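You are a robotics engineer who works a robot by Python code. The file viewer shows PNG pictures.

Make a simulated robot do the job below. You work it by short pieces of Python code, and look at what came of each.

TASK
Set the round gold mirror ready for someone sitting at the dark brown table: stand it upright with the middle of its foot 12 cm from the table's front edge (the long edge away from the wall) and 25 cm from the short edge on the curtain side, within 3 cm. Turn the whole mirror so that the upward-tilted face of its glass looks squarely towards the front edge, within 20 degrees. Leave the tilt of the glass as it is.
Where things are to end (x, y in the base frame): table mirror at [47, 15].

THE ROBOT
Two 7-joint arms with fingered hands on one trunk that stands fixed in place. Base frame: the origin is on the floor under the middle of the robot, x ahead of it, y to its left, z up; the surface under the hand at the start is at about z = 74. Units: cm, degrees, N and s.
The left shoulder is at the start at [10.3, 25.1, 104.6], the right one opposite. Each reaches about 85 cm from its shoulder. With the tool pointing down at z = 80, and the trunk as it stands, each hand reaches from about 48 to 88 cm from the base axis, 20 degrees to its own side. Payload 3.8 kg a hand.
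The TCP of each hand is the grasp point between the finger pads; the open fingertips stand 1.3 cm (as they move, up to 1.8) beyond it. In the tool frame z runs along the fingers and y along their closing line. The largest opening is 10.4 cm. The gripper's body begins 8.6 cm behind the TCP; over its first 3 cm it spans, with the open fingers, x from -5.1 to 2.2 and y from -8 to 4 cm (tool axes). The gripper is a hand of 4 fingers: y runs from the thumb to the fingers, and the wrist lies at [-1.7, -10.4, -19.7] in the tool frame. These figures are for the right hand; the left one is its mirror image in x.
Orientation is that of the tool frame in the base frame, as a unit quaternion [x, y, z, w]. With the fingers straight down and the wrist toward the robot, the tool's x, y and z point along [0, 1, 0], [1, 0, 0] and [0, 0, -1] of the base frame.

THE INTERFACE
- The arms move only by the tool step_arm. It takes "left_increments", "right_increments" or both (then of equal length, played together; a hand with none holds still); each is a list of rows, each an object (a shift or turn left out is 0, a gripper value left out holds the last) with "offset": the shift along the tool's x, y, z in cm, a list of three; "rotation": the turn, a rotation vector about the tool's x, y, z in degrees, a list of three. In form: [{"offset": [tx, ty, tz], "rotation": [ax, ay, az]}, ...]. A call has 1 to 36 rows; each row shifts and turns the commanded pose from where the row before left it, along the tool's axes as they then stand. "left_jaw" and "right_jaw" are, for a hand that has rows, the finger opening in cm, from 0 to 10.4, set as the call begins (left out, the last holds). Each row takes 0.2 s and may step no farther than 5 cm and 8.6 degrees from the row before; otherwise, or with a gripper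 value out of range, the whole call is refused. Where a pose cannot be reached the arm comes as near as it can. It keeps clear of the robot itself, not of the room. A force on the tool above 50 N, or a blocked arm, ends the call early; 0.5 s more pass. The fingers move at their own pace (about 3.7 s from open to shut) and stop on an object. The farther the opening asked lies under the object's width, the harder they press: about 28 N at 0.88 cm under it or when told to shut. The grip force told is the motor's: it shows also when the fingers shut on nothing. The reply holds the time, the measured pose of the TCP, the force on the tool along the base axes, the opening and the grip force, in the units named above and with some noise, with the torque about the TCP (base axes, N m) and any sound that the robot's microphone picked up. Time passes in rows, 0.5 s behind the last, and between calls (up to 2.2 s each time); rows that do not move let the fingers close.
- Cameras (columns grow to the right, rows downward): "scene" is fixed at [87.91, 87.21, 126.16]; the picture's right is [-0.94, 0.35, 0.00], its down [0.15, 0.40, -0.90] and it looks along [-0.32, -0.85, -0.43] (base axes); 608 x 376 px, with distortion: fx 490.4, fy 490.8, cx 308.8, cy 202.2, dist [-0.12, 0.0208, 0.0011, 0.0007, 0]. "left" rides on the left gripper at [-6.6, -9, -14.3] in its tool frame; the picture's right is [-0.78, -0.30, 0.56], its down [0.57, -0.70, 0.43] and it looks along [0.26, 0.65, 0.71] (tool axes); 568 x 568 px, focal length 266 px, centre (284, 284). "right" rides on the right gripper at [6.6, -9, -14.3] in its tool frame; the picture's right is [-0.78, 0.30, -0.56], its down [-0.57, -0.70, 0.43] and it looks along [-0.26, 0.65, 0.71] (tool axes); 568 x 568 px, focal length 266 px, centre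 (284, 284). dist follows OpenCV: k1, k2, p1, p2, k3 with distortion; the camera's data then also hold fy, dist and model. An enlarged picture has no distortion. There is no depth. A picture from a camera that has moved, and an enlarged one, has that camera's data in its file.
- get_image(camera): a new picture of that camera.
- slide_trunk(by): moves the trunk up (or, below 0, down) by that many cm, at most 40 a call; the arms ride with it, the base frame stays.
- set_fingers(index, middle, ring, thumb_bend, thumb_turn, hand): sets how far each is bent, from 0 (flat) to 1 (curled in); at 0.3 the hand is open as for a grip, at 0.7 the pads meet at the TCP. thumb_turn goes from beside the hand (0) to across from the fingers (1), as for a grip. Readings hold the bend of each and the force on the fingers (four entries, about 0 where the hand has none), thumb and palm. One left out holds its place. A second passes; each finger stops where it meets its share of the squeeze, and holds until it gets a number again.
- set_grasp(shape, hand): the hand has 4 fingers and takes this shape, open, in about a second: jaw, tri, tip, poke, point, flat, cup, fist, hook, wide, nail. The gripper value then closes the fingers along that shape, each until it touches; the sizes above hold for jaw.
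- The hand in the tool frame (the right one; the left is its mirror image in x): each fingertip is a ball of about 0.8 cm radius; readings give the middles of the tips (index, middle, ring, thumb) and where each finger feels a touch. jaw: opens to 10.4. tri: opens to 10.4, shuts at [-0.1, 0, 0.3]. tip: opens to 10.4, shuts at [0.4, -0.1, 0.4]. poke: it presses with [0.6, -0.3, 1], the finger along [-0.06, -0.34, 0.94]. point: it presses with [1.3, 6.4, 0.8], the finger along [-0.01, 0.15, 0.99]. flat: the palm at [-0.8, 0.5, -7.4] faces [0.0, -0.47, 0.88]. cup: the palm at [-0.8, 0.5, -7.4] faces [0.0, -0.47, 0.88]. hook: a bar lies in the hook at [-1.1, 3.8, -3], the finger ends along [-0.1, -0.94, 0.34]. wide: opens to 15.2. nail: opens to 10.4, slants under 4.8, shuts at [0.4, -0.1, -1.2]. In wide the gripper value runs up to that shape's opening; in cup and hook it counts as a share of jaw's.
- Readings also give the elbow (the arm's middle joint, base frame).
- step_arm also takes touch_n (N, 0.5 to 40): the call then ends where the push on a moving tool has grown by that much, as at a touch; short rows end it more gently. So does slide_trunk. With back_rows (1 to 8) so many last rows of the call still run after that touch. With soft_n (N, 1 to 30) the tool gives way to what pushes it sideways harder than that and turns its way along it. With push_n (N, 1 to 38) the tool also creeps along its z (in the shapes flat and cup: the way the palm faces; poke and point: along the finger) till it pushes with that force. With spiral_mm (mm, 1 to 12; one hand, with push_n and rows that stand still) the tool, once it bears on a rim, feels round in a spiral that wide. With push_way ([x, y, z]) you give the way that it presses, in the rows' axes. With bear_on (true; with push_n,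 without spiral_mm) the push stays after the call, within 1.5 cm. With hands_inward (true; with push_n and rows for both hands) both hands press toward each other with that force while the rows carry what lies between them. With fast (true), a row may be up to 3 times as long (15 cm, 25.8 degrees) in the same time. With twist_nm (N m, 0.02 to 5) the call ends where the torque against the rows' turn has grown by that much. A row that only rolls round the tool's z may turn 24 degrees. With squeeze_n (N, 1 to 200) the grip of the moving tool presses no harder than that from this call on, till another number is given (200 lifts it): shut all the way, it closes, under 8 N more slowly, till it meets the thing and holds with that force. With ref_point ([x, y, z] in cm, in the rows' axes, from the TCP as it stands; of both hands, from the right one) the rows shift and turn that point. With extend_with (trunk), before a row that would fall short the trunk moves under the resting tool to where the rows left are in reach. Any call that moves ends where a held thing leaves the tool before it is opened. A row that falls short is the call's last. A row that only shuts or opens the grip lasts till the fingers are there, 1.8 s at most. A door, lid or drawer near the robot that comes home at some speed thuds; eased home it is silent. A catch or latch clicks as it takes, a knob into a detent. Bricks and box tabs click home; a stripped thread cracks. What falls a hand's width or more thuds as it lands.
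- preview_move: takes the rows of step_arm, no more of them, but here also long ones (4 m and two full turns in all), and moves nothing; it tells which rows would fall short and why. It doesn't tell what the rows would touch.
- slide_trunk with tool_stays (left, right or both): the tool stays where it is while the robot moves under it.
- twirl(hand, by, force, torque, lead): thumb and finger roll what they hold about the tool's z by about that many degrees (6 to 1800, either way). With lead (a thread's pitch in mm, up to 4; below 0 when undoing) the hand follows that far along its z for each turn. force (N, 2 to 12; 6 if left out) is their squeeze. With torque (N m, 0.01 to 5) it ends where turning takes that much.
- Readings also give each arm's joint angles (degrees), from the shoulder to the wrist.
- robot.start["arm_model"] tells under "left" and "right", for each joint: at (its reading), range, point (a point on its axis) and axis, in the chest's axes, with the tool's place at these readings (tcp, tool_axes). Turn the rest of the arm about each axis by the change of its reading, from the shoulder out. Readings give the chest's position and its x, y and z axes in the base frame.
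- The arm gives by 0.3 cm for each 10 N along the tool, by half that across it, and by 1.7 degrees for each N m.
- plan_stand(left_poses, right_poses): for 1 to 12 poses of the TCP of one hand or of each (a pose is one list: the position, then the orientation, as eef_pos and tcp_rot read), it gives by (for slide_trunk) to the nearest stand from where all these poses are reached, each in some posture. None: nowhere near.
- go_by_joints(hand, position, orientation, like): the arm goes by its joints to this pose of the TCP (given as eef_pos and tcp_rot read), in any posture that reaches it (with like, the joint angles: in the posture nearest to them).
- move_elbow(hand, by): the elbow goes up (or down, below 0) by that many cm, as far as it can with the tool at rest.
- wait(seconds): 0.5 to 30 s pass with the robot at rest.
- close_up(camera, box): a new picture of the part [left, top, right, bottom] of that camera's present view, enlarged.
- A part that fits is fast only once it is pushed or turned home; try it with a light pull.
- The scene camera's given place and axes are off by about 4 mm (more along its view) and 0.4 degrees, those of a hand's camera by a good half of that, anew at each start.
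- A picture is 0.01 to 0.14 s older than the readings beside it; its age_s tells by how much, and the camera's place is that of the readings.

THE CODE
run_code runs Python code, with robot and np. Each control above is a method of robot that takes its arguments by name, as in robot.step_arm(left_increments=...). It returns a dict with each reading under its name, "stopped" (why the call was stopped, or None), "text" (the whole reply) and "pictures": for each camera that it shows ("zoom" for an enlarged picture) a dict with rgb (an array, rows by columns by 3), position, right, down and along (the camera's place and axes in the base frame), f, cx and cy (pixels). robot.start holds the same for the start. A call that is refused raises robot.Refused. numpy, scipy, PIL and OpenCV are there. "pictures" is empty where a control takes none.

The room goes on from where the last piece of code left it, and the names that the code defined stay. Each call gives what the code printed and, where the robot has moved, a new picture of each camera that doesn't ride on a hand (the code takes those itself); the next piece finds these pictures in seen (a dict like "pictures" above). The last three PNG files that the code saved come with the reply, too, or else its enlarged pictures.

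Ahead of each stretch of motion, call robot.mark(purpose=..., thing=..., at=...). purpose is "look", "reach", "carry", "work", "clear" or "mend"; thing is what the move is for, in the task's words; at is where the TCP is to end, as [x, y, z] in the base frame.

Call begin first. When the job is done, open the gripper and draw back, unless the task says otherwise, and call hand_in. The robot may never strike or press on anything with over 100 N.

Request:
begin()

```text
The code runs in /workdir/runs/start0.
t: 0.0
left_eef_pos: [45.21, 32.31, 94.88]
left_tcp_rot: [0.707, 0.707, 0.0, -0.001]
left_contact_force: [0.3, -0.3, -0.5]
left_torque: [-0.01, 0.02, -0.01]
left_grip_width: 10.38
left_grasp_force: 0.1
left_shape: jaw
left_bend: [0.3, 0.3, 0.3, 0.3, 0.98]
left_finger forces: [0.1, 0.1, 0.1, 0.0, 0.0, 0.0]
left_fingertips: [[-1.24, 5.93, 0.25], [1.17, 6.09, 0.4], [3.51, 5.96, -0.03], [-0.04, -5.89, 0.14]]
left_joint angles: [54.1, 56.4, -4.1, 138.8, 66.9, -115.0, 46.1]
left_elbow: [24.41, 51.82, 92.99]
right_eef_pos: [60.16, -2.08, 104.61]
right_tcp_rot: [0.707, 0.707, 0.0, 0.0]
right_contact_force: [0.1, 0.0, 0.5]
right_torque: [0.01, 0.0, -0.03]
right_grip_width: 10.37
right_grasp_force: 0.1
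right_shape: jaw
right_bend: [0.3, 0.3, 0.3, 0.3, 0.98]
right_finger forces: [0.1, 0.0, 0.0, 0.1, 0.1, 0.1]
right_fingertips: [[1.25, 5.84, 0.27], [-1.06, 5.96, 0.36], [-3.48, 5.96, 0.03], [-0.05, -5.99, 0.12]]
right_joint angles: [101.6, 6.1, -50.4, 88.7, 45.8, -115.7, 57.9]
right_elbow: [42.52, -26.38, 105.7]
trunk travel left (down, up): [-20.0, 55.6]
chest position: [8.82, 0.07, 104.83]
chest axes: [[0.9739, -0.0005, -0.227], [0.0002, 1.0, -0.0011], [0.227, 0.001, 0.9739]]
at 0 s; pictures: scene
```

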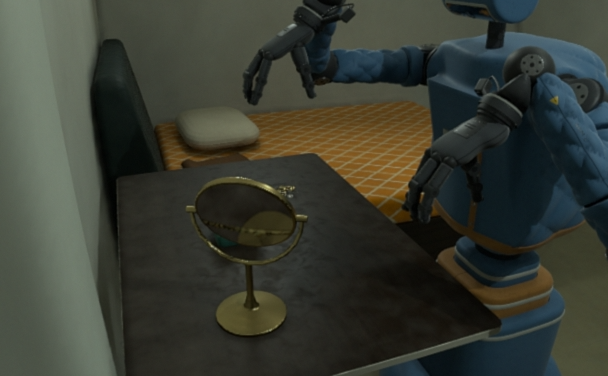

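```python
from PIL import Image
import json
print(robot.start.keys())
print(robot.start['arm_model'])
def save(p,name,scale=1):
    im=Image.fromarray(p['rgb'].astype(np.uint8))
    if scale!=1: im=im.resize((int(im.width*scale),int(im.height*scale)),Image.LANCZOS)
    im.save(name)
def info(p): return {k:v for k,v in p.items() if k!='rgb'}
s0=robot.start['pictures']['scene']; print(info(s0))
z=robot.close_up(camera='scene',box=[165,165,335,345]); z0=z['pictures']['zoom']; print(info(z0), z0['rgb'].shape); save(z0,'z0.png')
l0=robot.get_image(camera='left')['pictures']['left']; r0=robot.get_image(camera='right')['pictures']['right']
print(info(l0));print(info(r0))
save(l0,'l0.png',1.5);save(r0,'r0.png',1.5)
```

```text
dict_keys(['stopped', 'text', 't', 'left_eef_pos', 'left_tcp_rot', 'left_contact_force', 'left_torque', 'left_grip_width', 'left_grasp_force', 'left_shape', 'left_bend', 'left_finger forces', 'left_fingertips', 'left_joint angles', 'left_elbow', 'right_eef_pos', 'right_tcp_rot', 'right_contact_force', 'right_torque', 'right_grip_width', 'right_grasp_force', 'right_shape', 'right_bend', 'right_finger forces', 'right_fingertips', 'right_joint angles', 'right_elbow', 'trunk travel left (down, up)', 'chest position', 'chest axes', 'pictures', 'arm_model'])
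{'left': {'at': [54.08, 56.38, -4.11, 138.79, 66.87, -115.03, 46.06], 'range': [[-66.0, 170.0], [-23.0, 147.0], [-147.0, 147.0], [2.0, 144.0], [-164.0, 164.0], [-115.0, 115.0], [-172.0, 172.0]], 'point': [[1.52, 18.05, 0.04], [1.52, 24.95, 0.05], [5.87, 33.01, -3.07], [17.88, 51.69, -8.04], [20.89, 47.0, 0.23], [22.45, 33.78, 15.47], [26.68, 33.78, 11.95]], 'axis': [[0.0003, -1.0, -0.0011], [0.5831, -0.0007, 0.8124], [-0.4496, -0.8331, 0.322], [0.633, -0.5516, -0.5432], [-0.0769, 0.6534, -0.7531], [-0.4598, -0.6934, -0.5547], [-0.7691, -0.0014, 0.6392]], 'slides': [False, False, False, False, False, False, False], 'tcp': [37.13, 32.13, -1.27], 'tool_axes': [[-0.0007, 1.0, 0.0014], [0.9733, 0.0003, 0.2295], [0.2295, 0.0015, -0.9733]]}, 'right': {'at': [101.64, 6.09, -50.42, 88.66, 45.79, -115.72, 57.95], 'range': [[-66.0, 170.0], [-23.0, 147.0], [-147.0, 147.0], [2.0, 144.0], [-164.0, 164.0], [-115.0, 115.0], [-172.0, 172.0]], 'point': [[1.53, -18.28, 0.0], [1.53, -25.18, -0.01], [10.94, -26.21, 1.97], [32.75, -26.34, 8.49], [35.36, -19.44, 15.2], [34.78, -4.0, 28.27], [39.01, -3.99, 24.76]], 'axis': [[0.0003, -1.0, -0.0011], [0.206, 0.0011, -0.9786], [0.9731, -0.1061, 0.2047], [-0.2247, -0.6345, 0.7396], [-0.0287, 0.7629, 0.6458], [0.5414, -0.5313, 0.6516], [0.7695, 0.0008, -0.6387]], 'slides': [False, False, False, False, False, False, False], 'tcp': [49.47, -2.3, 11.55], 'tool_axes': [[-0.0002, 1.0, 0.001], [0.9732, -0.0001, 0.2301], [0.2301, 0.001, -0.9732]]}}
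{'position': array([ 87.91,  87.21, 126.16]), 'right': array([-0.937 ,  0.3493,  0.    ]), 'down': array([ 0.1508,  0.4045, -0.902 ]), 'along': array([-0.3151, -0.8452, -0.4317]), 'f': 490.4, 'cx': 308.8, 'cy': 202.2, 'fy': 490.8, 'dist': array([-0.12  ,  0.0208,  0.0011,  0.0007,  0.    ]), 'model': 'radial', 'age_s': 0.102}
{'position': array([ 87.91,  87.21, 126.16]), 'right': array([-0.937 ,  0.3493,  0.    ]), 'down': array([ 0.1508,  0.4045, -0.902 ]), 'along': array([-0.3151, -0.8452, -0.4317]), 'f': 1010.4, 'cx': 428.0, 'cy': 77.5, 'age_s': 0.102} (378, 608, 3)
{'position': array([ 36.16,  25.63, 109.29]), 'right': array([-0.2963, -0.776 , -0.5568]), 'down': array([-0.7017,  0.5723, -0.4244]), 'along': array([ 0.648,  0.265, -0.714]), 'f': 265.7, 'cx': 284.0, 'cy': 284.0, 'age_s': 0.03}
{'position': array([ 51.09,   4.55, 118.98]), 'right': array([ 0.2963, -0.774 ,  0.5595]), 'down': array([-0.7017, -0.5738, -0.4222]), 'along': array([ 0.6478, -0.2676, -0.7132]), 'f': 265.7, 'cx': 284.0, 'cy': 284.0, 'age_s': 0.041}
at 0 s; pictures: z0.png, l0.png, r0.png
```

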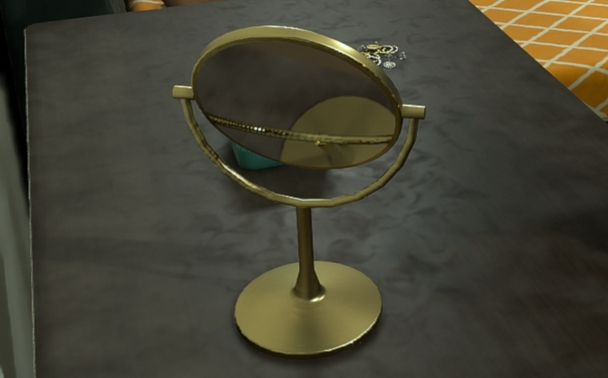

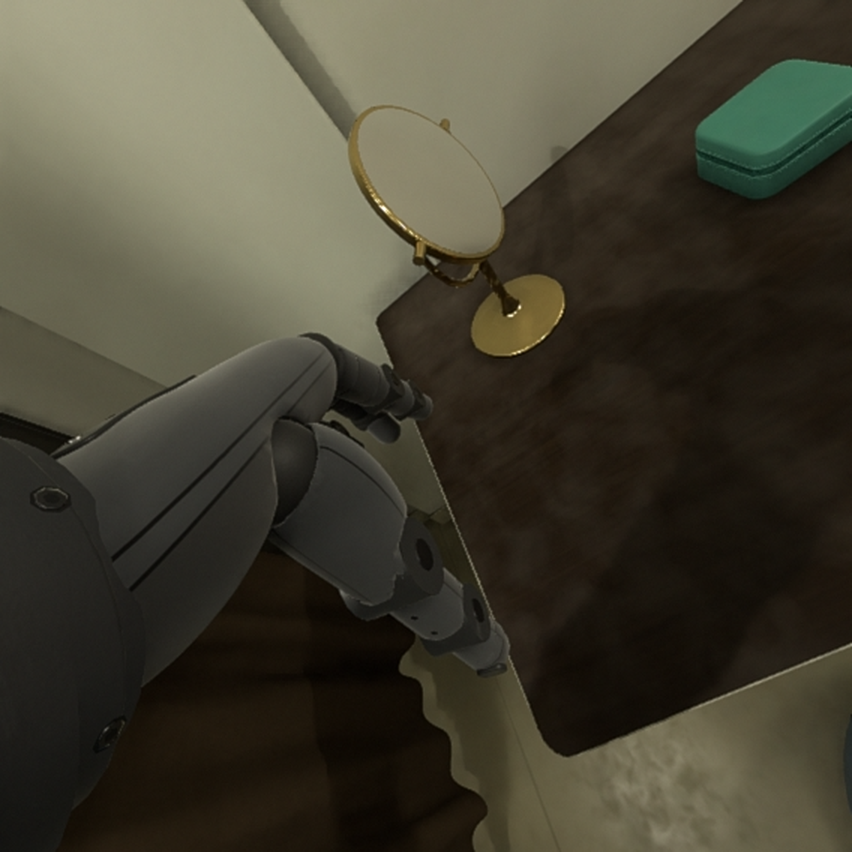

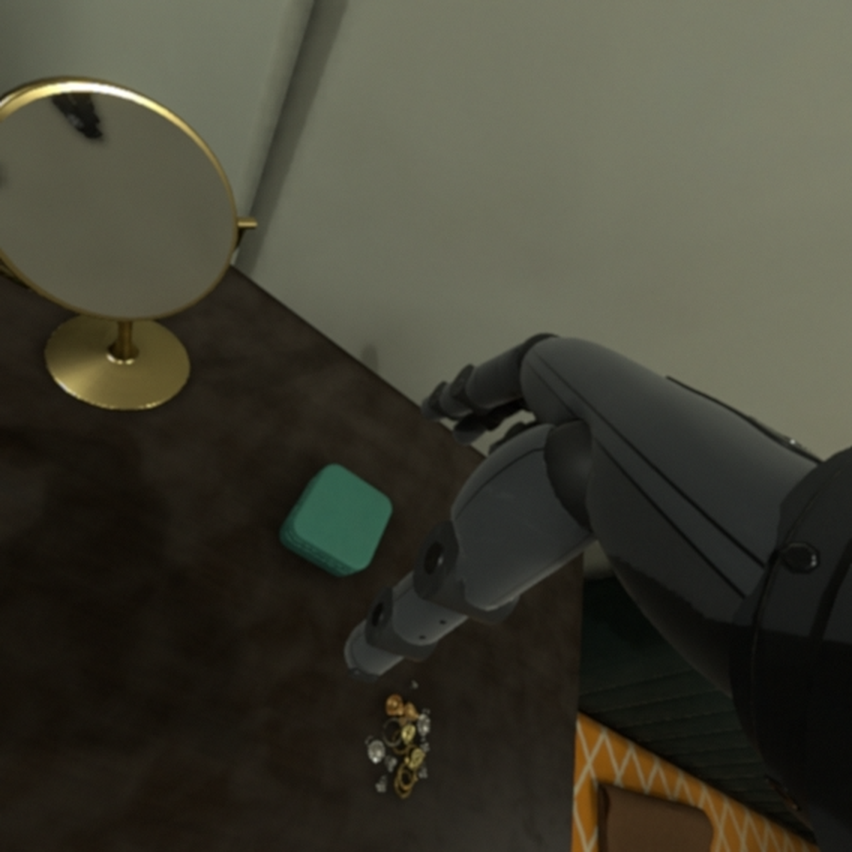

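```python
import cv2
from scipy.spatial.transform import Rotation as Rot
def ray(p,u,v):
    if 'dist' in p and p['dist'] is not None:
        K=np.array([[p['f'],0,p['cx']],[0,p['fy'],p['cy']],[0,0,1]])
        x,y=cv2.undistortPoints(np.array([[[u,v]]],float),K,np.array(p['dist']))[0,0]
    else: x=(u-p['cx'])/p['f'];y=(v-p['cy'])/p['f']
    d=np.array(p['along'])+x*np.array(p['right'])+y*np.array(p['down'])
    return np.array(p['position']),d/np.linalg.norm(d)
def onz(p,u,v,z):
    o,d=ray(p,u,v);return o+d*(z-o[2])/d[2]
def tri(*rs):
    A=np.zeros((3,3));b=np.zeros(3)
    for o,d in rs:
        M=np.eye(3)-np.outer(d,d);A+=M;b+=M@o
    X=np.linalg.solve(A,b)
    return X.round(2),[round(np.linalg.norm(np.cross(X-o,d)),2) for o,d in rs]
def proj(p,X):
    X=np.atleast_2d(X)-p['position']
    x=X@p['right']/(X@p['along']);y=X@p['down']/(X@p['along'])
    if 'dist' in p and p['dist'] is not None:
        k1,k2,p1,p2,k3=p['dist'];r2=x*x+y*y;k=1+k1*r2+k2*r2*r2
        x,y=x*k+2*p1*x*y+p2*(r2+2*x*x),y*k+p1*(r2+2*y*y)+2*p2*x*y
    return np.c_[p['cx']+p['f']*x,p['cy']+p.get('fy',p['f'])*y]
zs=robot.close_up(camera='scene',box=[180,170,315,260])['pictures']['zoom']
zl=robot.close_up(camera='left',box=[215,60,395,245])['pictures']['zoom']
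zr=robot.close_up(camera='right',box=[0,45,230,280])['pictures']['zoom']
save(zs,'zs.png',2);save(zl,'zl.png',2);save(zr,'zr.png',2)
for z in (zs,zl,zr): print(info(z),z['rgb'].shape)
print(tri(ray(z0,308,294),ray(l0,512/1.5,308/1.5),ray(r0,123/1.5,353/1.5)))
print(tri(ray(z0,173,92),ray(l0,444/1.5,120/1.5),ray(r0,257/1.5,224/1.5)))
print(tri(ray(z0,425,112),ray(l0,419/1.5,264/1.5)))
print(tri(ray(s0,501,324),ray(l0,560/1.5,760/1.5)))
for u,v in [(501,324),(318,153),(117,177),(125,375),(340,375)]: print(onz(s0,u,v,74))
for u,v in [(560,760),(375,318),(850,644),(745,0)]: print(onz(l0,u/1.5,v/1.5,74))
```

```text
{'position': array([ 87.91,  87.21, 126.16]), 'right': array([-0.937 ,  0.3493,  0.    ]), 'down': array([ 0.1508,  0.4045, -0.902 ]), 'along': array([-0.3151, -0.8452, -0.4317]), 'f': 2037.4, 'cx': 561.3, 'cy': 135.2, 'age_s': 0.102} (378, 608, 3)
{'position': array([ 36.16,  25.63, 109.29]), 'right': array([-0.2963, -0.776 , -0.5568]), 'down': array([-0.7017,  0.5723, -0.4244]), 'along': array([ 0.648,  0.265, -0.714]), 'f': 815.9, 'cx': 219.5, 'cy': 687.7, 'age_s': 0.03} (568, 568, 3)
{'position': array([ 51.09,   4.55, 118.98]), 'right': array([ 0.2963, -0.774 ,  0.5595]), 'down': array([-0.7017, -0.5738, -0.4222]), 'along': array([ 0.6478, -0.2676, -0.7132]), 'f': 642.3, 'cx': 686.4, 'cy': 577.7, 'age_s': 0.041} (568, 568, 3)
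(array([73.92, 22.15, 75.34]), [np.float64(0.04), np.float64(0.13), np.float64(0.16)])
(array([82.28, 17.26, 92.82]), [np.float64(0.22), np.float64(0.25), np.float64(0.21)])
(array([65.66, 27.03, 92.65]), [np.float64(0.07), np.float64(0.07)])
(array([35.32, 39.22, 73.32]), [np.float64(0.37), np.float64(0.37)])
[36.36612869 39.70825609 74.        ]
[ 34.72571914 -47.22755865  74.        ]
[ 94.81403966 -49.31013133  74.        ]
[94.96057911 29.96361263 74.        ]
[65.65410432 40.28214314 74.        ]
[35.04607914 39.21126994 74.        ]
[94.74190637 39.62020895 74.        ]
[34.98927834 19.95251447 74.        ]
[ 94.18435528 -22.74544715  74.        ]
at 0 s; pictures: zs.png, zl.png, zr.png
```

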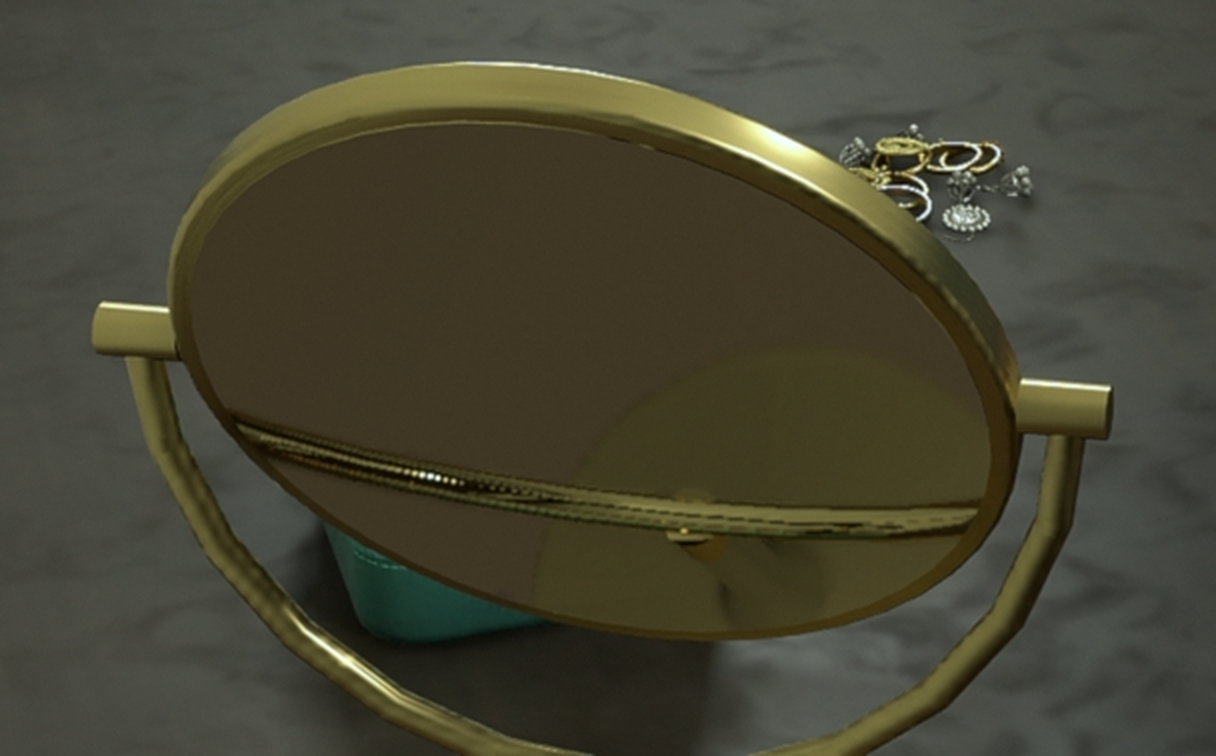

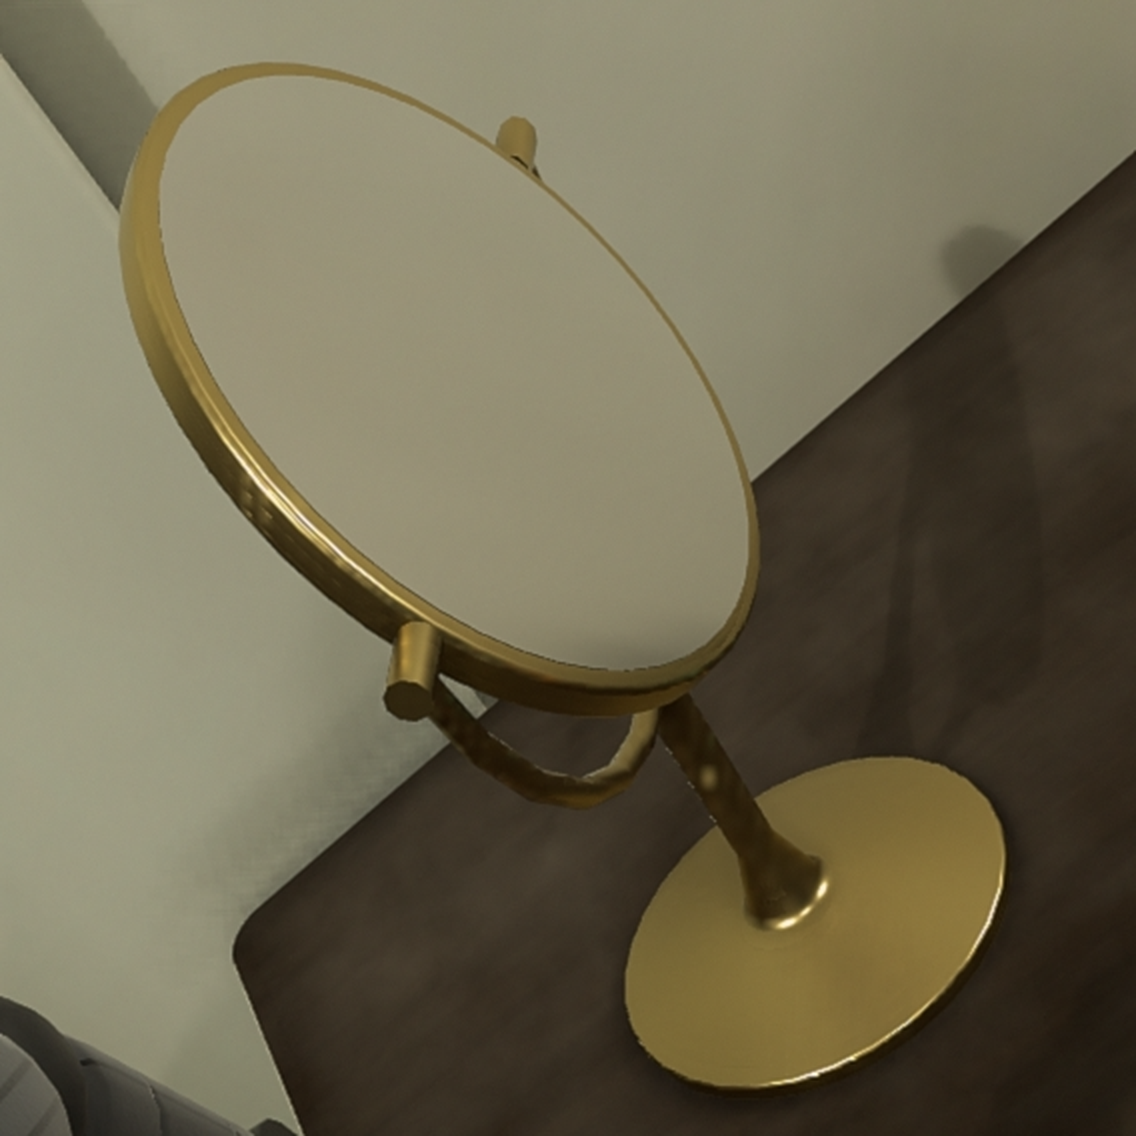

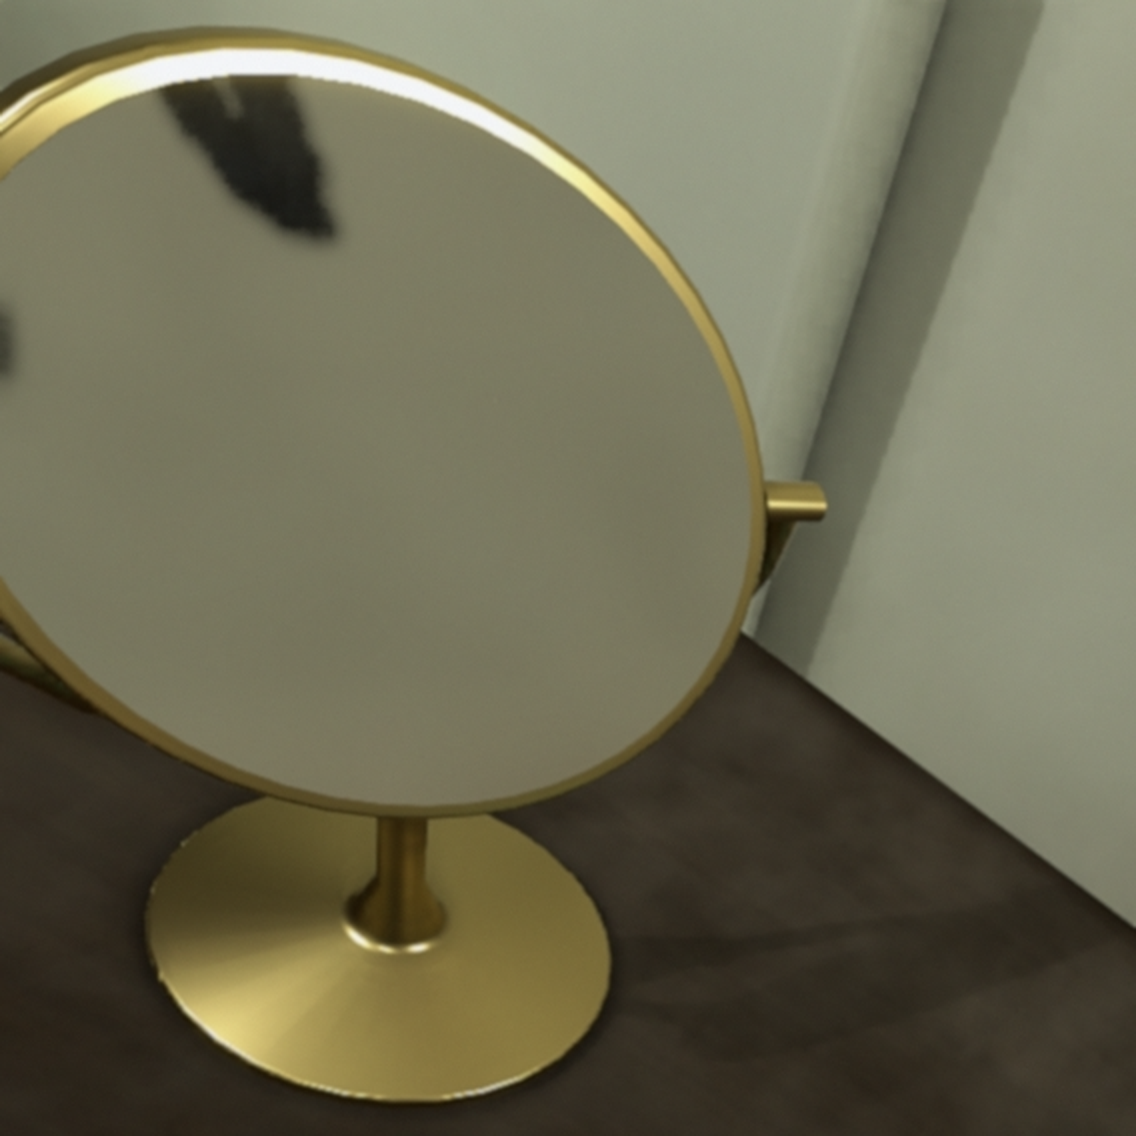

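```python
from scipy.optimize import least_squares
P1=tri(ray(zs,98/2,328/2),ray(zl,517/2,128/2),ray(zr,822/2,502/2));P2=tri(ray(zs,1108/2,412/2),ray(zl,407/2,700/2))
print(P1,P2)
C=(P1[0]+P2[0])/2; ax=P1[0]-P2[0]; print(C,np.degrees(np.arctan2(ax[1],ax[0])),np.linalg.norm(ax))
# inner rim of upward face
pl=np.array([(160,200),(185,115),(280,76),(400,101),(540,182),(660,310),(735,465),(751,560),(715,640),(620,671),(500,642),(380,572),(260,445),(185,315)])/2
pr=np.array([(5,175),(120,100),(260,76),(420,108),(560,185),(680,312),(748,480),(735,620),(630,755),(430,806),(240,772),(90,685)])/2
def discfit(obs,x0):
    def res(x):
        c=x[:3];az,el,r=x[3:]
        n=np.array([np.cos(el)*np.cos(az),np.cos(el)*np.sin(az),np.sin(el)])
        out=[]
        for p,pts in obs:
            for u,v in pts:
                o,d=ray(p,u,v);X=o+d*((c-o)@n)/(d@n);out.append(np.linalg.norm(X-c)-r)
        return out
    s=least_squares(res,x0);return s.x[:3],np.degrees(s.x[3:5]),s.x[5],np.abs(s.fun).max()
print(discfit([(zl,pl),(zr,pr)],[74,22,93,np.radians(-120),0.6,7.5]))
# heights on the stem axis
def onaxis(p,u,v,c=(73.95,22.15)):
    o,d=ray(p,u,v);t=((np.array(c)-o[:2])@d[:2])/(d[:2]@d[:2]);X=o+t*d;return X.round(2)
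for uv in [(304,199),(304,208),(297,212),(311,212),(299,260),(313,260),(292,293),(324,293),(235,310),(382,305)]: print(uv,onaxis(z0,*uv))
for uv in [(377,830),(427,830),(345,915),(447,915),(147,930),(611,960)]: print(uv,onaxis(zr,uv[0]/2,uv[1]/2))
zz=robot.close_up(camera='scene',box=[200,250,310,345])['pictures']['zoom'];save(zz,'zz.png',2)
zh=robot.close_up(camera='scene',box=[390,40,608,240])['pictures']['zoom'];save(zh,'zh.png',2)
zh2=robot.close_up(camera='scene',box=[230,0,440,120])['pictures']['zoom'];save(zh2,'zh2.png',2)
print('box',[onz(r0,u/1.5,v/1.5,78).round(1) for u,v in [(333,463),(393,503),(362,570),(292,528)]])
```

```text
(array([82.18, 17.31, 92.79]), [np.float64(0.16), np.float64(0.14), np.float64(0.13)]) (array([65.77, 27.01, 92.71]), [np.float64(0.04), np.float64(0.04)])
[73.975 22.16  92.75 ] -30.587460376632354 19.06264672074684
(array([73.74784416, 21.75731718, 92.7329227 ]), array([-120.09032194,   24.61913704]), np.float64(7.454227089768004), np.float64(0.3066168803573843))
(304, 199) [73.81 22.18 84.31]
(304, 208) [73.85 22.17 83.5 ]
(297, 212) [74.4  22.06 83.19]
(311, 212) [73.35 22.28 83.09]
(299, 260) [74.49 22.04 78.71]
(313, 260) [73.42 22.27 78.6 ]
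(292, 293) [75.2  21.91 75.59]
(324, 293) [72.71 22.44 75.31]
(235, 310) [79.76 21.43 74.81]
(382, 305) [68.3  23.9  73.97]
(377, 830) [73.59 22.59 79.7 ]
(427, 830) [74.31 21.66 80.06]
(345, 915) [73.08 23.17 75.09]
(447, 915) [74.67 21.13 75.73]
(147, 930) [69.42 26.02 74.93]
(611, 960) [76.53 16.8  75.88]
box [array([74.9, -2. , 78. ]), array([ 74.9, -10.8,  78. ]), array([ 66. , -10.5,  78. ]), array([66.1, -1.7, 78. ])]
at 0 s; pictures: zz.png, zh.png, zh2.png
```

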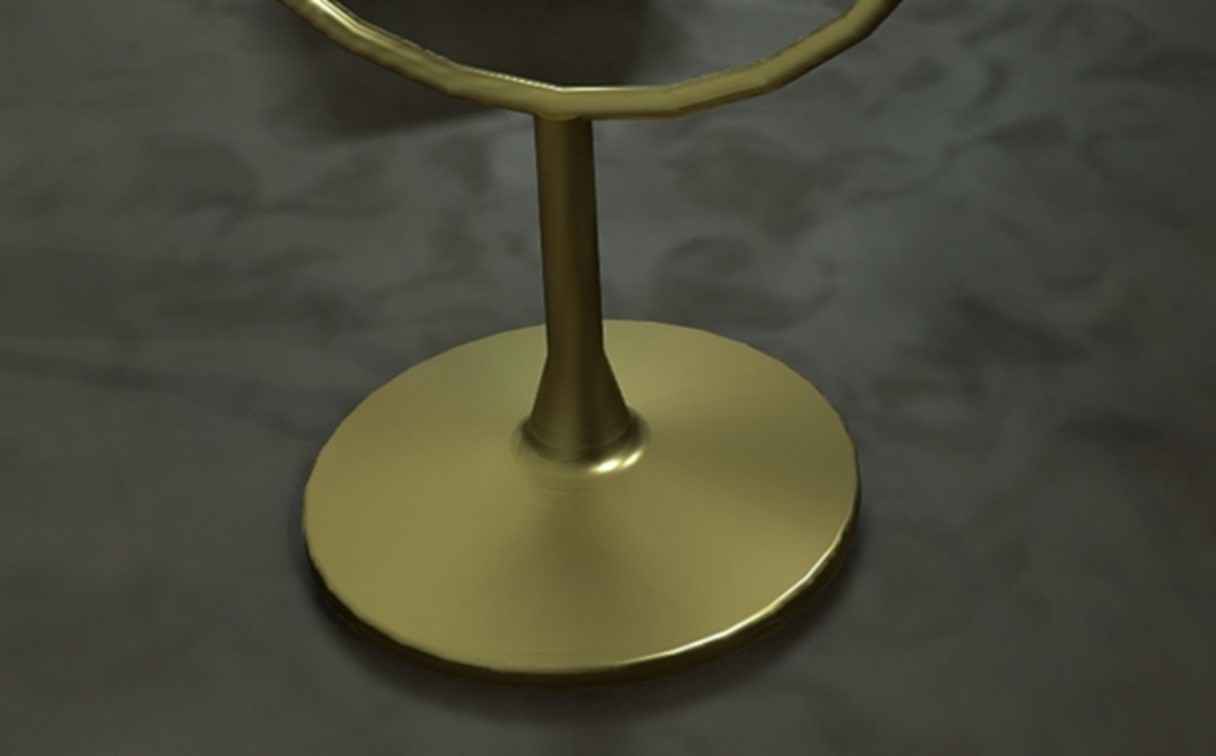

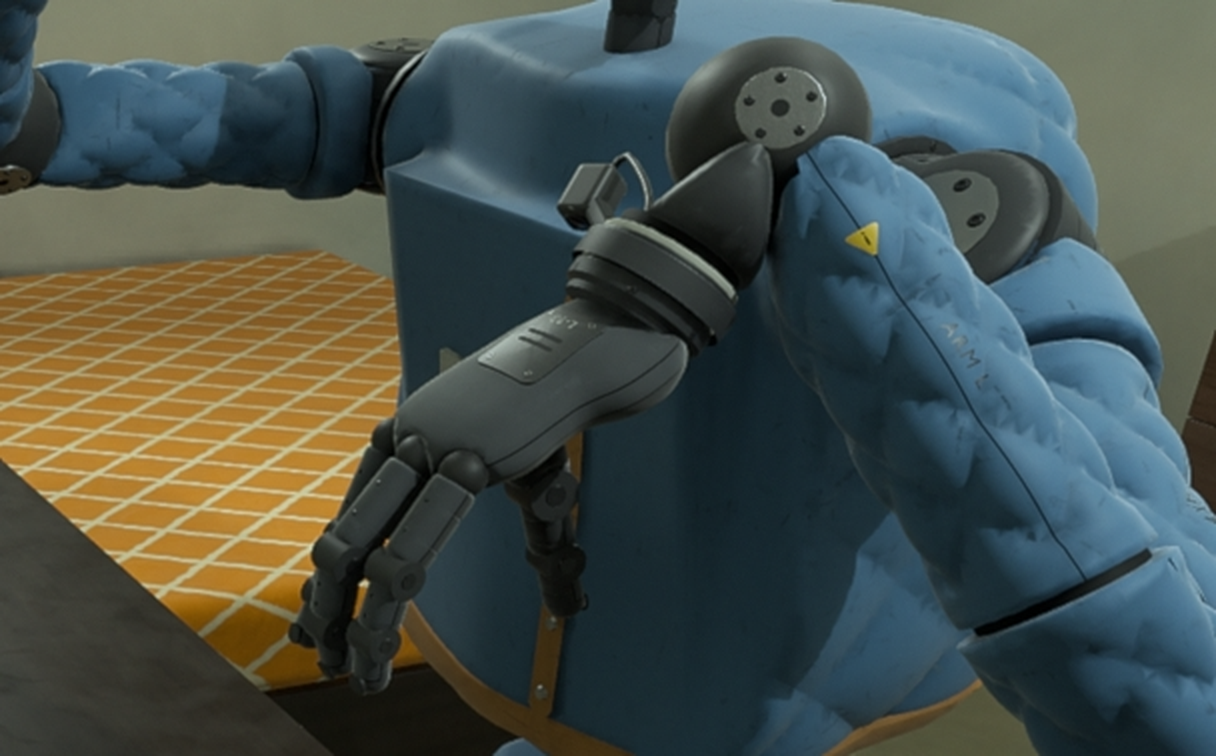

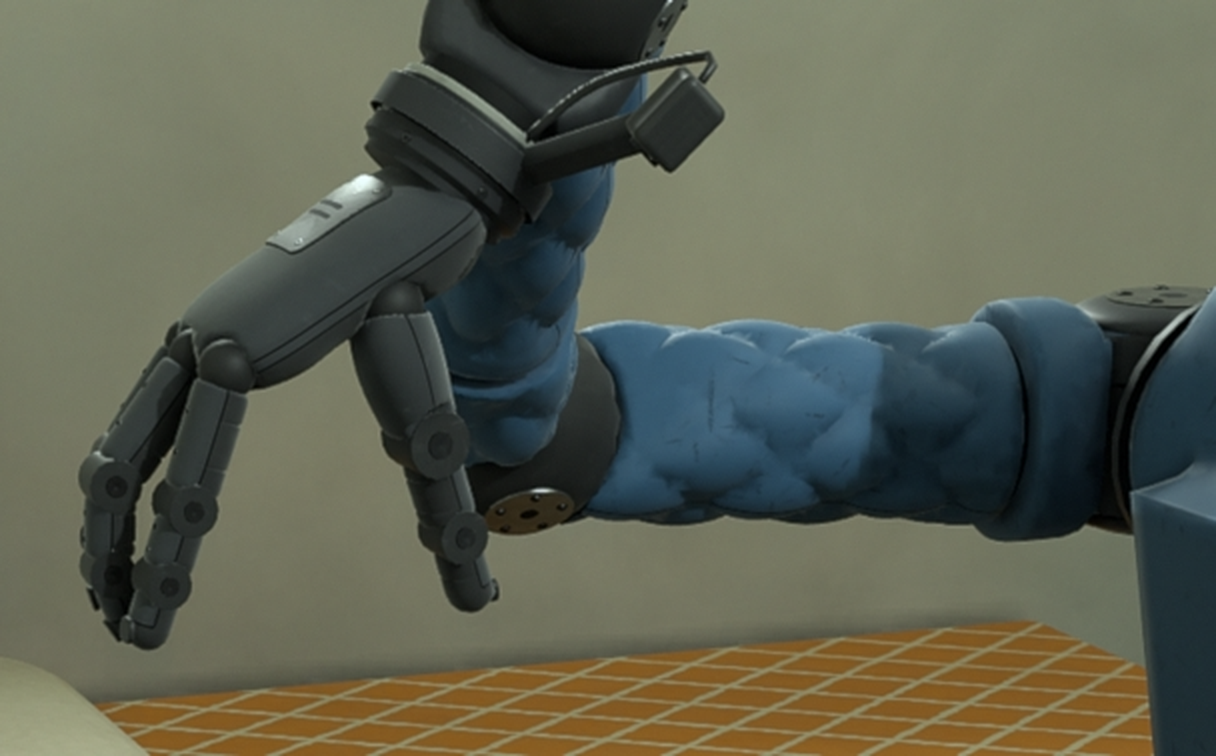

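```python
from scipy.spatial.transform import Slerp
def Rside(a,p):
    a,p=np.radians([a,p])
    z=np.array([np.cos(a)*np.cos(p),np.sin(a)*np.cos(p),-np.sin(p)]);y=np.array([-np.sin(a),np.cos(a),0]);x=np.cross(y,z)
    return Rot.from_matrix(np.c_[x,y,z])
def rows_from(p0,R0,poses):
    out=[];p,R=np.array(p0,float),R0
    for q,Q in poses:
        out.append({'offset':R.inv().apply(np.array(q)-p).tolist(),'rotation':np.degrees((R.inv()*Q).as_rotvec()).tolist()});p,R=np.array(q),Q
    return out
def ease(n): t=np.arange(1,n+1)/n; return 0.5-0.5*np.cos(np.pi*t)
def bez(P,t):
    P=[np.array(p,float) for p in P]
    while len(P)>1:P=[(1-t)*a+t*b for a,b in zip(P,P[1:])]
    return P[0]
def cur(r): return np.array(r['left_eef_pos'],float),Rot.from_quat(r['left_tcp_rot'])
def mx(rows): return max(np.linalg.norm(r['offset']) for r in rows),max(np.linalg.norm(r['rotation']) for r in rows)
def mirror_pts(c,az,dz=0,tilt=24.6):
    az,el=np.radians([az,tilt]);h=np.array([np.cos(az),np.sin(az),0]);u=np.array([-h[1],h[0],0]);w=-h*np.sin(el)+np.array([0,0,np.cos(el)]);Z=np.array([0,0,1.])
    C=np.array([c[0],c[1],92.75+dz]);t=np.linspace(0,2*np.pi,80)[:,None];s=np.linspace(0,np.pi,40)[:,None]
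    return dict(rim=C+7.9*(np.cos(t)*u+np.sin(t)*w),yoke=C+8.8*(np.cos(s)*u-np.sin(s)*Z),piv=np.array([C+k*u for k in(-9.55,-8.7,8.7,9.55)]),stem=np.array([C-Z*k for k in np.linspace(8.8,17.4,15)]),foot=C-Z*18.25+5.7*(np.cos(t)*u+np.sin(t)*h))
S=np.array([73.95,22.15,80.9])
A0,PIT=-30,8
Rg=Rside(A0,PIT); zt=Rg.apply([0,0,1])
G=S+zt*0.1
Pre=G-zt*9
p0,R0=cur(robot.start)
sl=Slerp([0,1],Rot.concatenate([R0,Rg]))
ts=ease(22)
path=[(bez([p0,p0+[4,0,-2],Pre-zt*8,Pre],t),sl(t)) for t in ts]
rows=rows_from(p0,R0,path);print(mx(rows),Pre)
M=np.vstack(list(mirror_pts(S[:2],-120.4).values()))
hp=np.array([[-1.2,5.9,.3],[1.1,6,.4],[3.5,6,0],[0,-6,.1],[-1.3,5,-4],[-1.3,3,-7.5],[3.7,3,-7.5],[-1,-4,-5],[-1,-2,-9],[-1,0,-9],[-6.6,-9,-14.3],[1.7,-10.4,-19.7]])
for q,Q in path[::3]+[(G-zt*k,Rg) for k in (6,3,0)]:
    H=q+Q.apply(hp);print(q.round(1),np.linalg.norm(H[:,None]-M[None],axis=2).min().round(1),H[:,2].min().round(1),H[-1].round(1))
T=np.array([47,15,G[2]]);Rt=Rside(A0-59.6,PIT)
full=path+[(G,Rg),(G+[0,0,3],Rg),((G+T)/2+[0,0,3],Rside(A0-30,PIT)),(T+[0,0,3],Rt),(T,Rt),(T-Rt.apply([0,0,13]),Rt),(T-Rt.apply([0,0,17])+[0,0,4],Rt)]
print(robot.preview_move(left_increments=rows_from(p0,R0,full))['text'])
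print(robot.plan_stand(left_poses=[list(q)+list(Q.as_quat()) for q,Q in full[-8:]])['text'])
```

```text
(np.float64(2.1081163561854974), np.float64(7.006812041720049)) [66.31738399 26.55669291 82.1386406 ]
[45.3 32.3 94.8] 15.2 94.5 [ 34.8  34.1 114.5]
[46.3 32.3 94.3] 14.3 93.8 [ 34.6  35.2 113.1]
[48.8 32.  92.5] 12.1 91.6 [ 34.7  36.7 109.1]
[53.  31.3 89.4] 9.2 88.1 [ 35.8  37.1 102.3]
[58.1 30.  85.9] 7.8 84.2 [38.1 35.3 94.3]
[62.5 28.4 83.4] 7.2 80.8 [40.9 31.9 87.8]
[65.4 27.1 82.3] 7.1 79.1 [43.2 28.7 84.2]
[66.3 26.6 82.1] 6.8 78.7 [44.  27.4 83.2]
[68.9 25.1 81.7] 4.8 78.3 [46.6 25.9 82.8]
[71.5 23.6 81.3] 3.5 77.8 [49.2 24.5 82.4]
[74.  22.1 80.9] 2.9 77.4 [51.7 23.  81.9]
every row is in reach
left fingertips at the last pose, as now bent (base frame): [[52.6, 31.4, 88.6], [52.7, 31.6, 86.3], [52.7, 32.3, 84.0], [40.7, 31.6, 87.5]]
by: 0.0
at 0 s; pictures: scene
```

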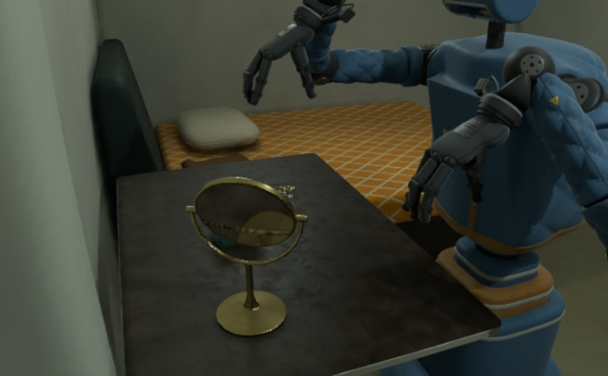

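```python
robot.mark(purpose='reach',thing='round gold mirror',at=G.round(1).tolist())
r=robot.step_arm(left_increments=rows,left_jaw=6.5);print(r['text'])
cmd=path[-1]
def overlay(p,pts,name,scale=2,extra=None):
    im=cv2.resize(p['rgb'].astype(np.uint8),None,fx=scale,fy=scale,interpolation=cv2.INTER_CUBIC)
    im=(255*(im/255.)**0.75).astype(np.uint8)
    for u,v in proj(p,pts): cv2.circle(im,(int(u*scale),int(v*scale)),1,(255,0,0),-1)
    if extra is not None:
        for u,v in proj(p,extra): cv2.circle(im,(int(u*scale),int(v*scale)),3,(0,255,255),-1)
    Image.fromarray(im).save(name)
l1=robot.get_image(camera='left')['pictures']['left']
q,Q=cur(r)
overlay(l1,M,'l1.png',extra=np.vstack([G,q+Q.apply(r['left_fingertips'])]))
z1=robot.close_up(camera='scene',box=[170,160,500,360])['pictures']['zoom'];overlay(z1,M,'z1.png',extra=np.vstack([G,q+Q.apply(r['left_fingertips'])]))
```

```text
t: 5.3
left_eef_pos: [66.3, 26.57, 82.43]
left_tcp_rot: [0.196, 0.73, -0.17, 0.632]
left_contact_force: [-0.6, -0.6, -0.7]
left_torque: [0.0, 0.0, -0.04]
left_grip_width: 6.69
left_grasp_force: 0.0
left_shape: jaw
left_bend: [0.45, 0.45, 0.45, 0.44, 0.99]
left_finger forces: [0.0, 0.0, 0.0, 0.0, 0.0, 0.0]
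left_fingertips: [[-0.94, 4.0, 0.42], [1.09, 4.07, 0.41], [3.3, 4.14, 0.01], [-0.09, -4.23, 0.29]]
left_joint angles: [17.3, 5.4, 0.1, 112.9, -10.6, -34.7, 100.0]
left_elbow: [15.94, 28.03, 72.67]
right_eef_pos: [60.13, -2.1, 104.61]
right_tcp_rot: [0.707, 0.707, 0.0, 0.0]
right_contact_force: [0.5, 0.4, 0.6]
right_torque: [0.0, 0.02, -0.02]
right_grip_width: 10.37
right_grasp_force: 0.0
right_shape: jaw
right_bend: [0.3, 0.3, 0.3, 0.3, 0.98]
right_finger forces: [0.2, 0.0, 0.0, 0.0, 0.1, 0.0]
right_fingertips: [[1.25, 5.84, 0.27], [-1.06, 5.96, 0.36], [-3.48, 5.96, 0.03], [-0.05, -5.99, 0.12]]
right_joint angles: [101.7, 6.0, -50.4, 88.6, 45.8, -115.8, 58.0]
right_elbow: [42.52, -26.38, 105.7]
left joints allow a turn about the tool's z of: [310.0, -140.0]
trunk travel left (down, up): [-20.0, 55.6]
chest position: [8.89, 0.07, 104.94]
chest axes: [[0.9739, -0.0001, -0.2271], [0.0, 1.0, -0.0005], [0.2271, 0.0005, 0.9739]]
at 5 s; pictures: scene, l1.png, z1.png
```

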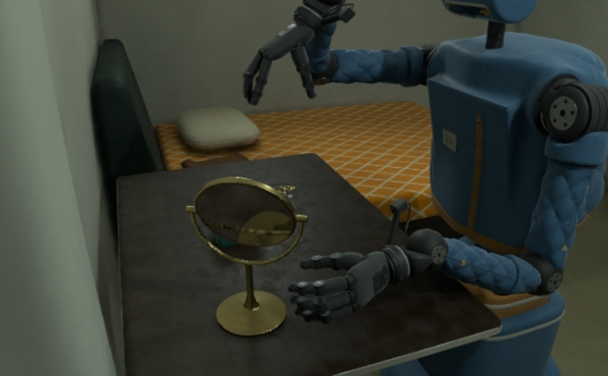

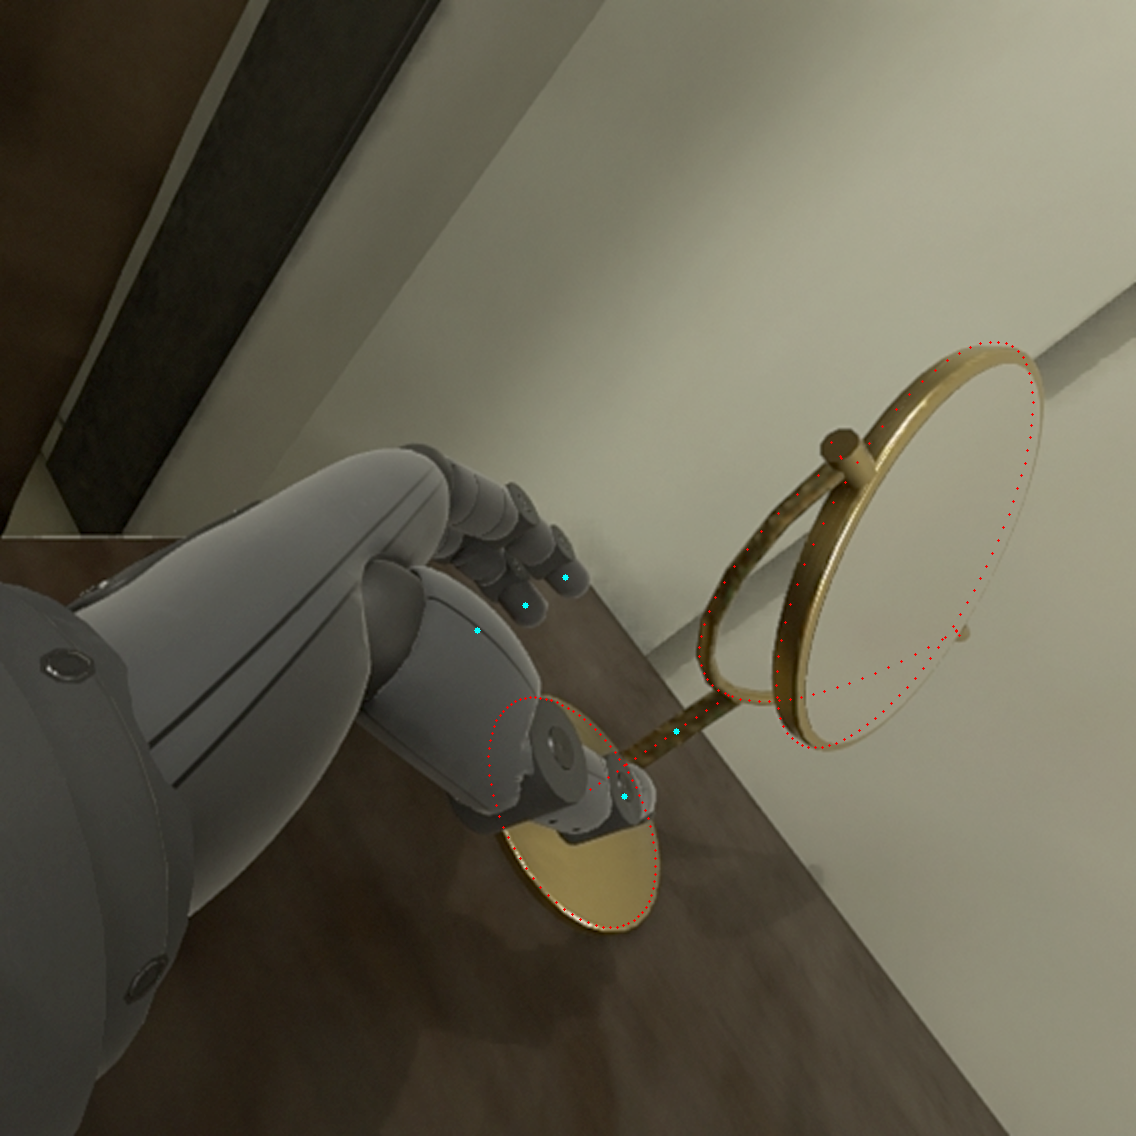

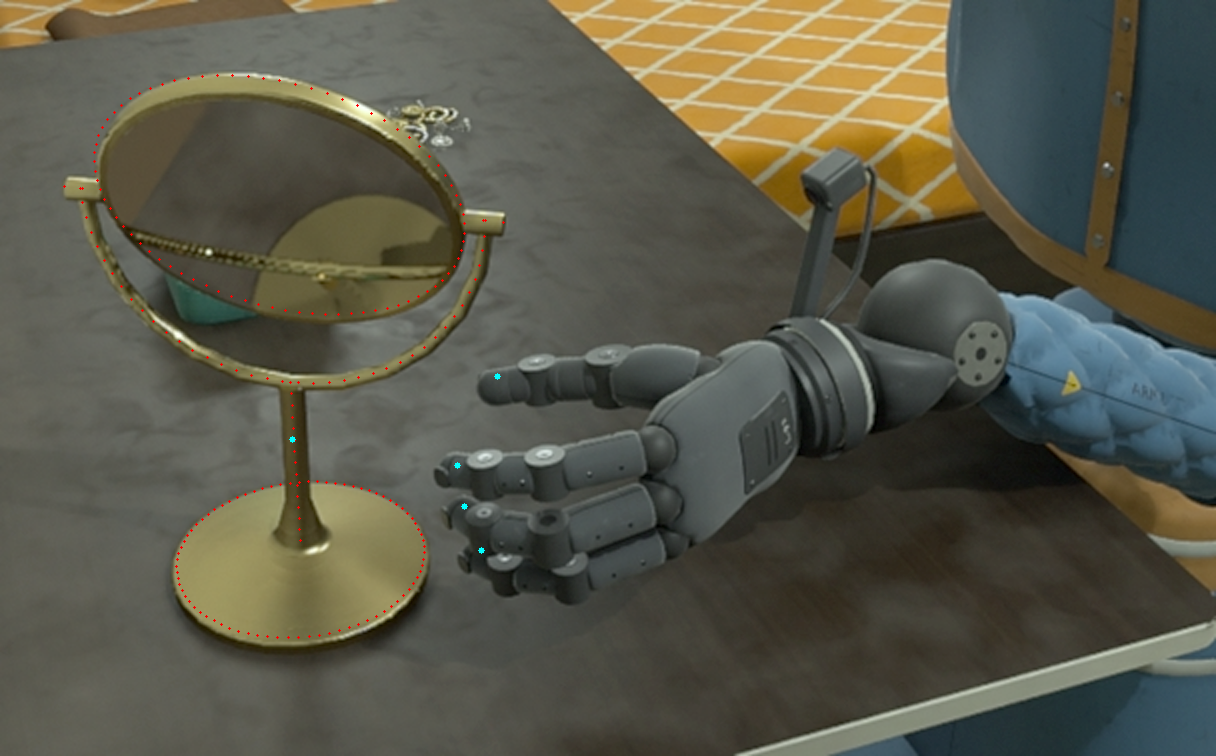

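```python
robot.mark(purpose='reach',thing='round gold mirror',at=G.round(1).tolist())
r=robot.slide_trunk(by=8,tool_stays='left');print(r['text'])
q,Q=cur(r)
print(np.degrees((Rg.inv()*Q).as_rotvec()))
print(robot.preview_move(left_increments=rows_from(q,Q,full[-7:]))['text'])
```

```text
t: 7.2
left_eef_pos: [66.23, 26.57, 82.36]
left_tcp_rot: [0.196, 0.73, -0.17, 0.633]
left_contact_force: [0.6, 0.4, 0.4]
left_torque: [-0.02, 0.01, 0.0]
left_grip_width: 6.69
left_grasp_force: 0.1
left_shape: jaw
left_bend: [0.45, 0.45, 0.45, 0.44, 0.99]
left_finger forces: [0.0, 0.0, 0.0, 0.0, 0.0, 0.0]
left_fingertips: [[-0.94, 4.0, 0.42], [1.09, 4.07, 0.41], [3.3, 4.14, 0.01], [-0.09, -4.23, 0.29]]
left_joint angles: [14.5, 2.0, 2.0, 94.8, -15.6, -18.1, 102.2]
left_elbow: [13.82, 26.53, 80.9]
right_eef_pos: [60.14, -2.1, 112.57]
right_tcp_rot: [0.708, 0.706, -0.001, 0.002]
right_contact_force: [-0.8, 0.6, -0.2]
right_torque: [0.01, -0.02, 0.0]
right_grip_width: 10.37
right_grasp_force: 0.1
right_shape: jaw
right_bend: [0.3, 0.3, 0.3, 0.3, 0.98]
right_finger forces: [0.0, 0.1, 0.0, 0.1, 0.1, 0.0]
right_fingertips: [[1.25, 5.84, 0.27], [-1.06, 5.96, 0.36], [-3.52, 5.99, 0.02], [-0.05, -5.99, 0.12]]
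right_joint angles: [93.3, 0.7, -43.0, 81.6, 34.3, -115.6, 48.0]
right_elbow: [39.63, -23.52, 112.1]
trunk travel left (down, up): [-28.0, 47.6]
chest position: [5.99, 0.19, 112.96]
chest axes: [[0.9887, -0.0001, -0.1496], [0.0, 1.0, -0.0005], [0.1496, 0.0005, 0.9887]]
[0.06123346 0.14037752 0.00498205]
every row is in reach
left fingertips at the last pose, as now bent (base frame): [[50.8, 31.3, 88.2], [50.8, 31.6, 86.1], [50.9, 32.3, 84.0], [42.6, 31.5, 87.2]]
at 7 s; pictures: scene
```

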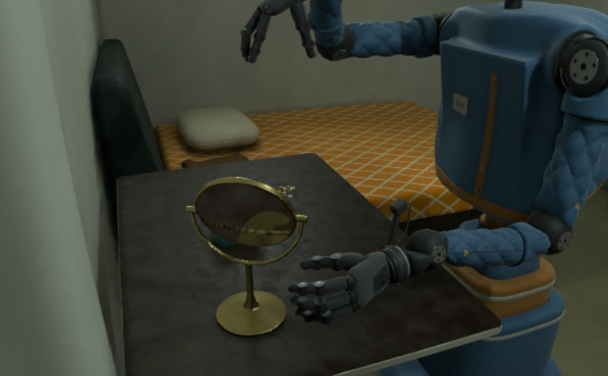

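```python
G=S.copy()
robot.mark(purpose='reach',thing='round gold mirror',at=G.round(1).tolist())
path=[(q+(G-q)*t,Rg) for t in ease(9)]
r=robot.step_arm(left_increments=rows_from(q,Rg,path),left_jaw=4.0);print(r['text'])
q,Q=cur(r)
l2=robot.get_image(camera='left')['pictures']['left']
u,v=proj(l2,G)[0]
l2z=robot.close_up(camera='left',box=[int(u-70),int(v-70),int(u+70),int(v+70)])['pictures']['zoom']
overlay(l2z,M,'l2.png',extra=np.vstack([G,q+Q.apply(r['left_fingertips'])]))
z2=robot.close_up(camera='scene',box=[190,230,370,345])['pictures']['zoom'];overlay(z2,M,'z2.png',extra=np.vstack([G,q+Q.apply(r['left_fingertips'])]))
```

```text
t: 9.4
left_eef_pos: [73.81, 22.17, 80.69]
left_tcp_rot: [0.196, 0.73, -0.17, 0.633]
left_contact_force: [0.2, 0.9, -0.6]
left_torque: [0.02, 0.02, 0.03]
left_grip_width: 4.02
left_grasp_force: 0.0
left_shape: jaw
left_bend: [0.54, 0.55, 0.55, 0.55, 1.0]
left_finger forces: [0.0, 0.0, 0.0, 0.0, 0.1, 0.0]
left_fingertips: [[-0.89, 2.79, 0.42], [1.16, 2.87, 0.32], [3.22, 2.84, -0.01], [-0.03, -2.91, 0.26]]
left_joint angles: [28.6, -5.2, 3.5, 72.8, -36.9, -10.5, 116.0]
left_elbow: [21.04, 22.57, 83.51]
right_eef_pos: [60.1, -2.11, 112.7]
right_tcp_rot: [0.708, 0.706, 0.0, 0.003]
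right_contact_force: [0.4, 0.7, 0.9]
right_torque: [0.02, -0.03, -0.01]
right_grip_width: 10.37
right_grasp_force: 0.0
right_shape: jaw
right_bend: [0.3, 0.3, 0.3, 0.3, 0.98]
right_finger forces: [0.0, 0.0, 0.0, 0.1, 0.1, 0.0]
right_fingertips: [[1.25, 5.84, 0.27], [-1.06, 5.96, 0.36], [-3.52, 5.99, 0.02], [-0.05, -5.99, 0.12]]
right_joint angles: [93.2, 0.8, -43.0, 81.8, 34.3, -115.6, 48.1]
right_elbow: [39.7, -23.67, 112.02]
left joints allow a turn about the tool's z of: [70.0, -170.0]
trunk travel left (down, up): [-28.0, 47.6]
chest position: [5.89, -0.08, 112.98]
chest axes: [[0.9888, 0.0, -0.1489], [0.0, 1.0, -0.0003], [0.1489, 0.0003, 0.9888]]
at 9 s; pictures: scene, l2.png, z2.png
```

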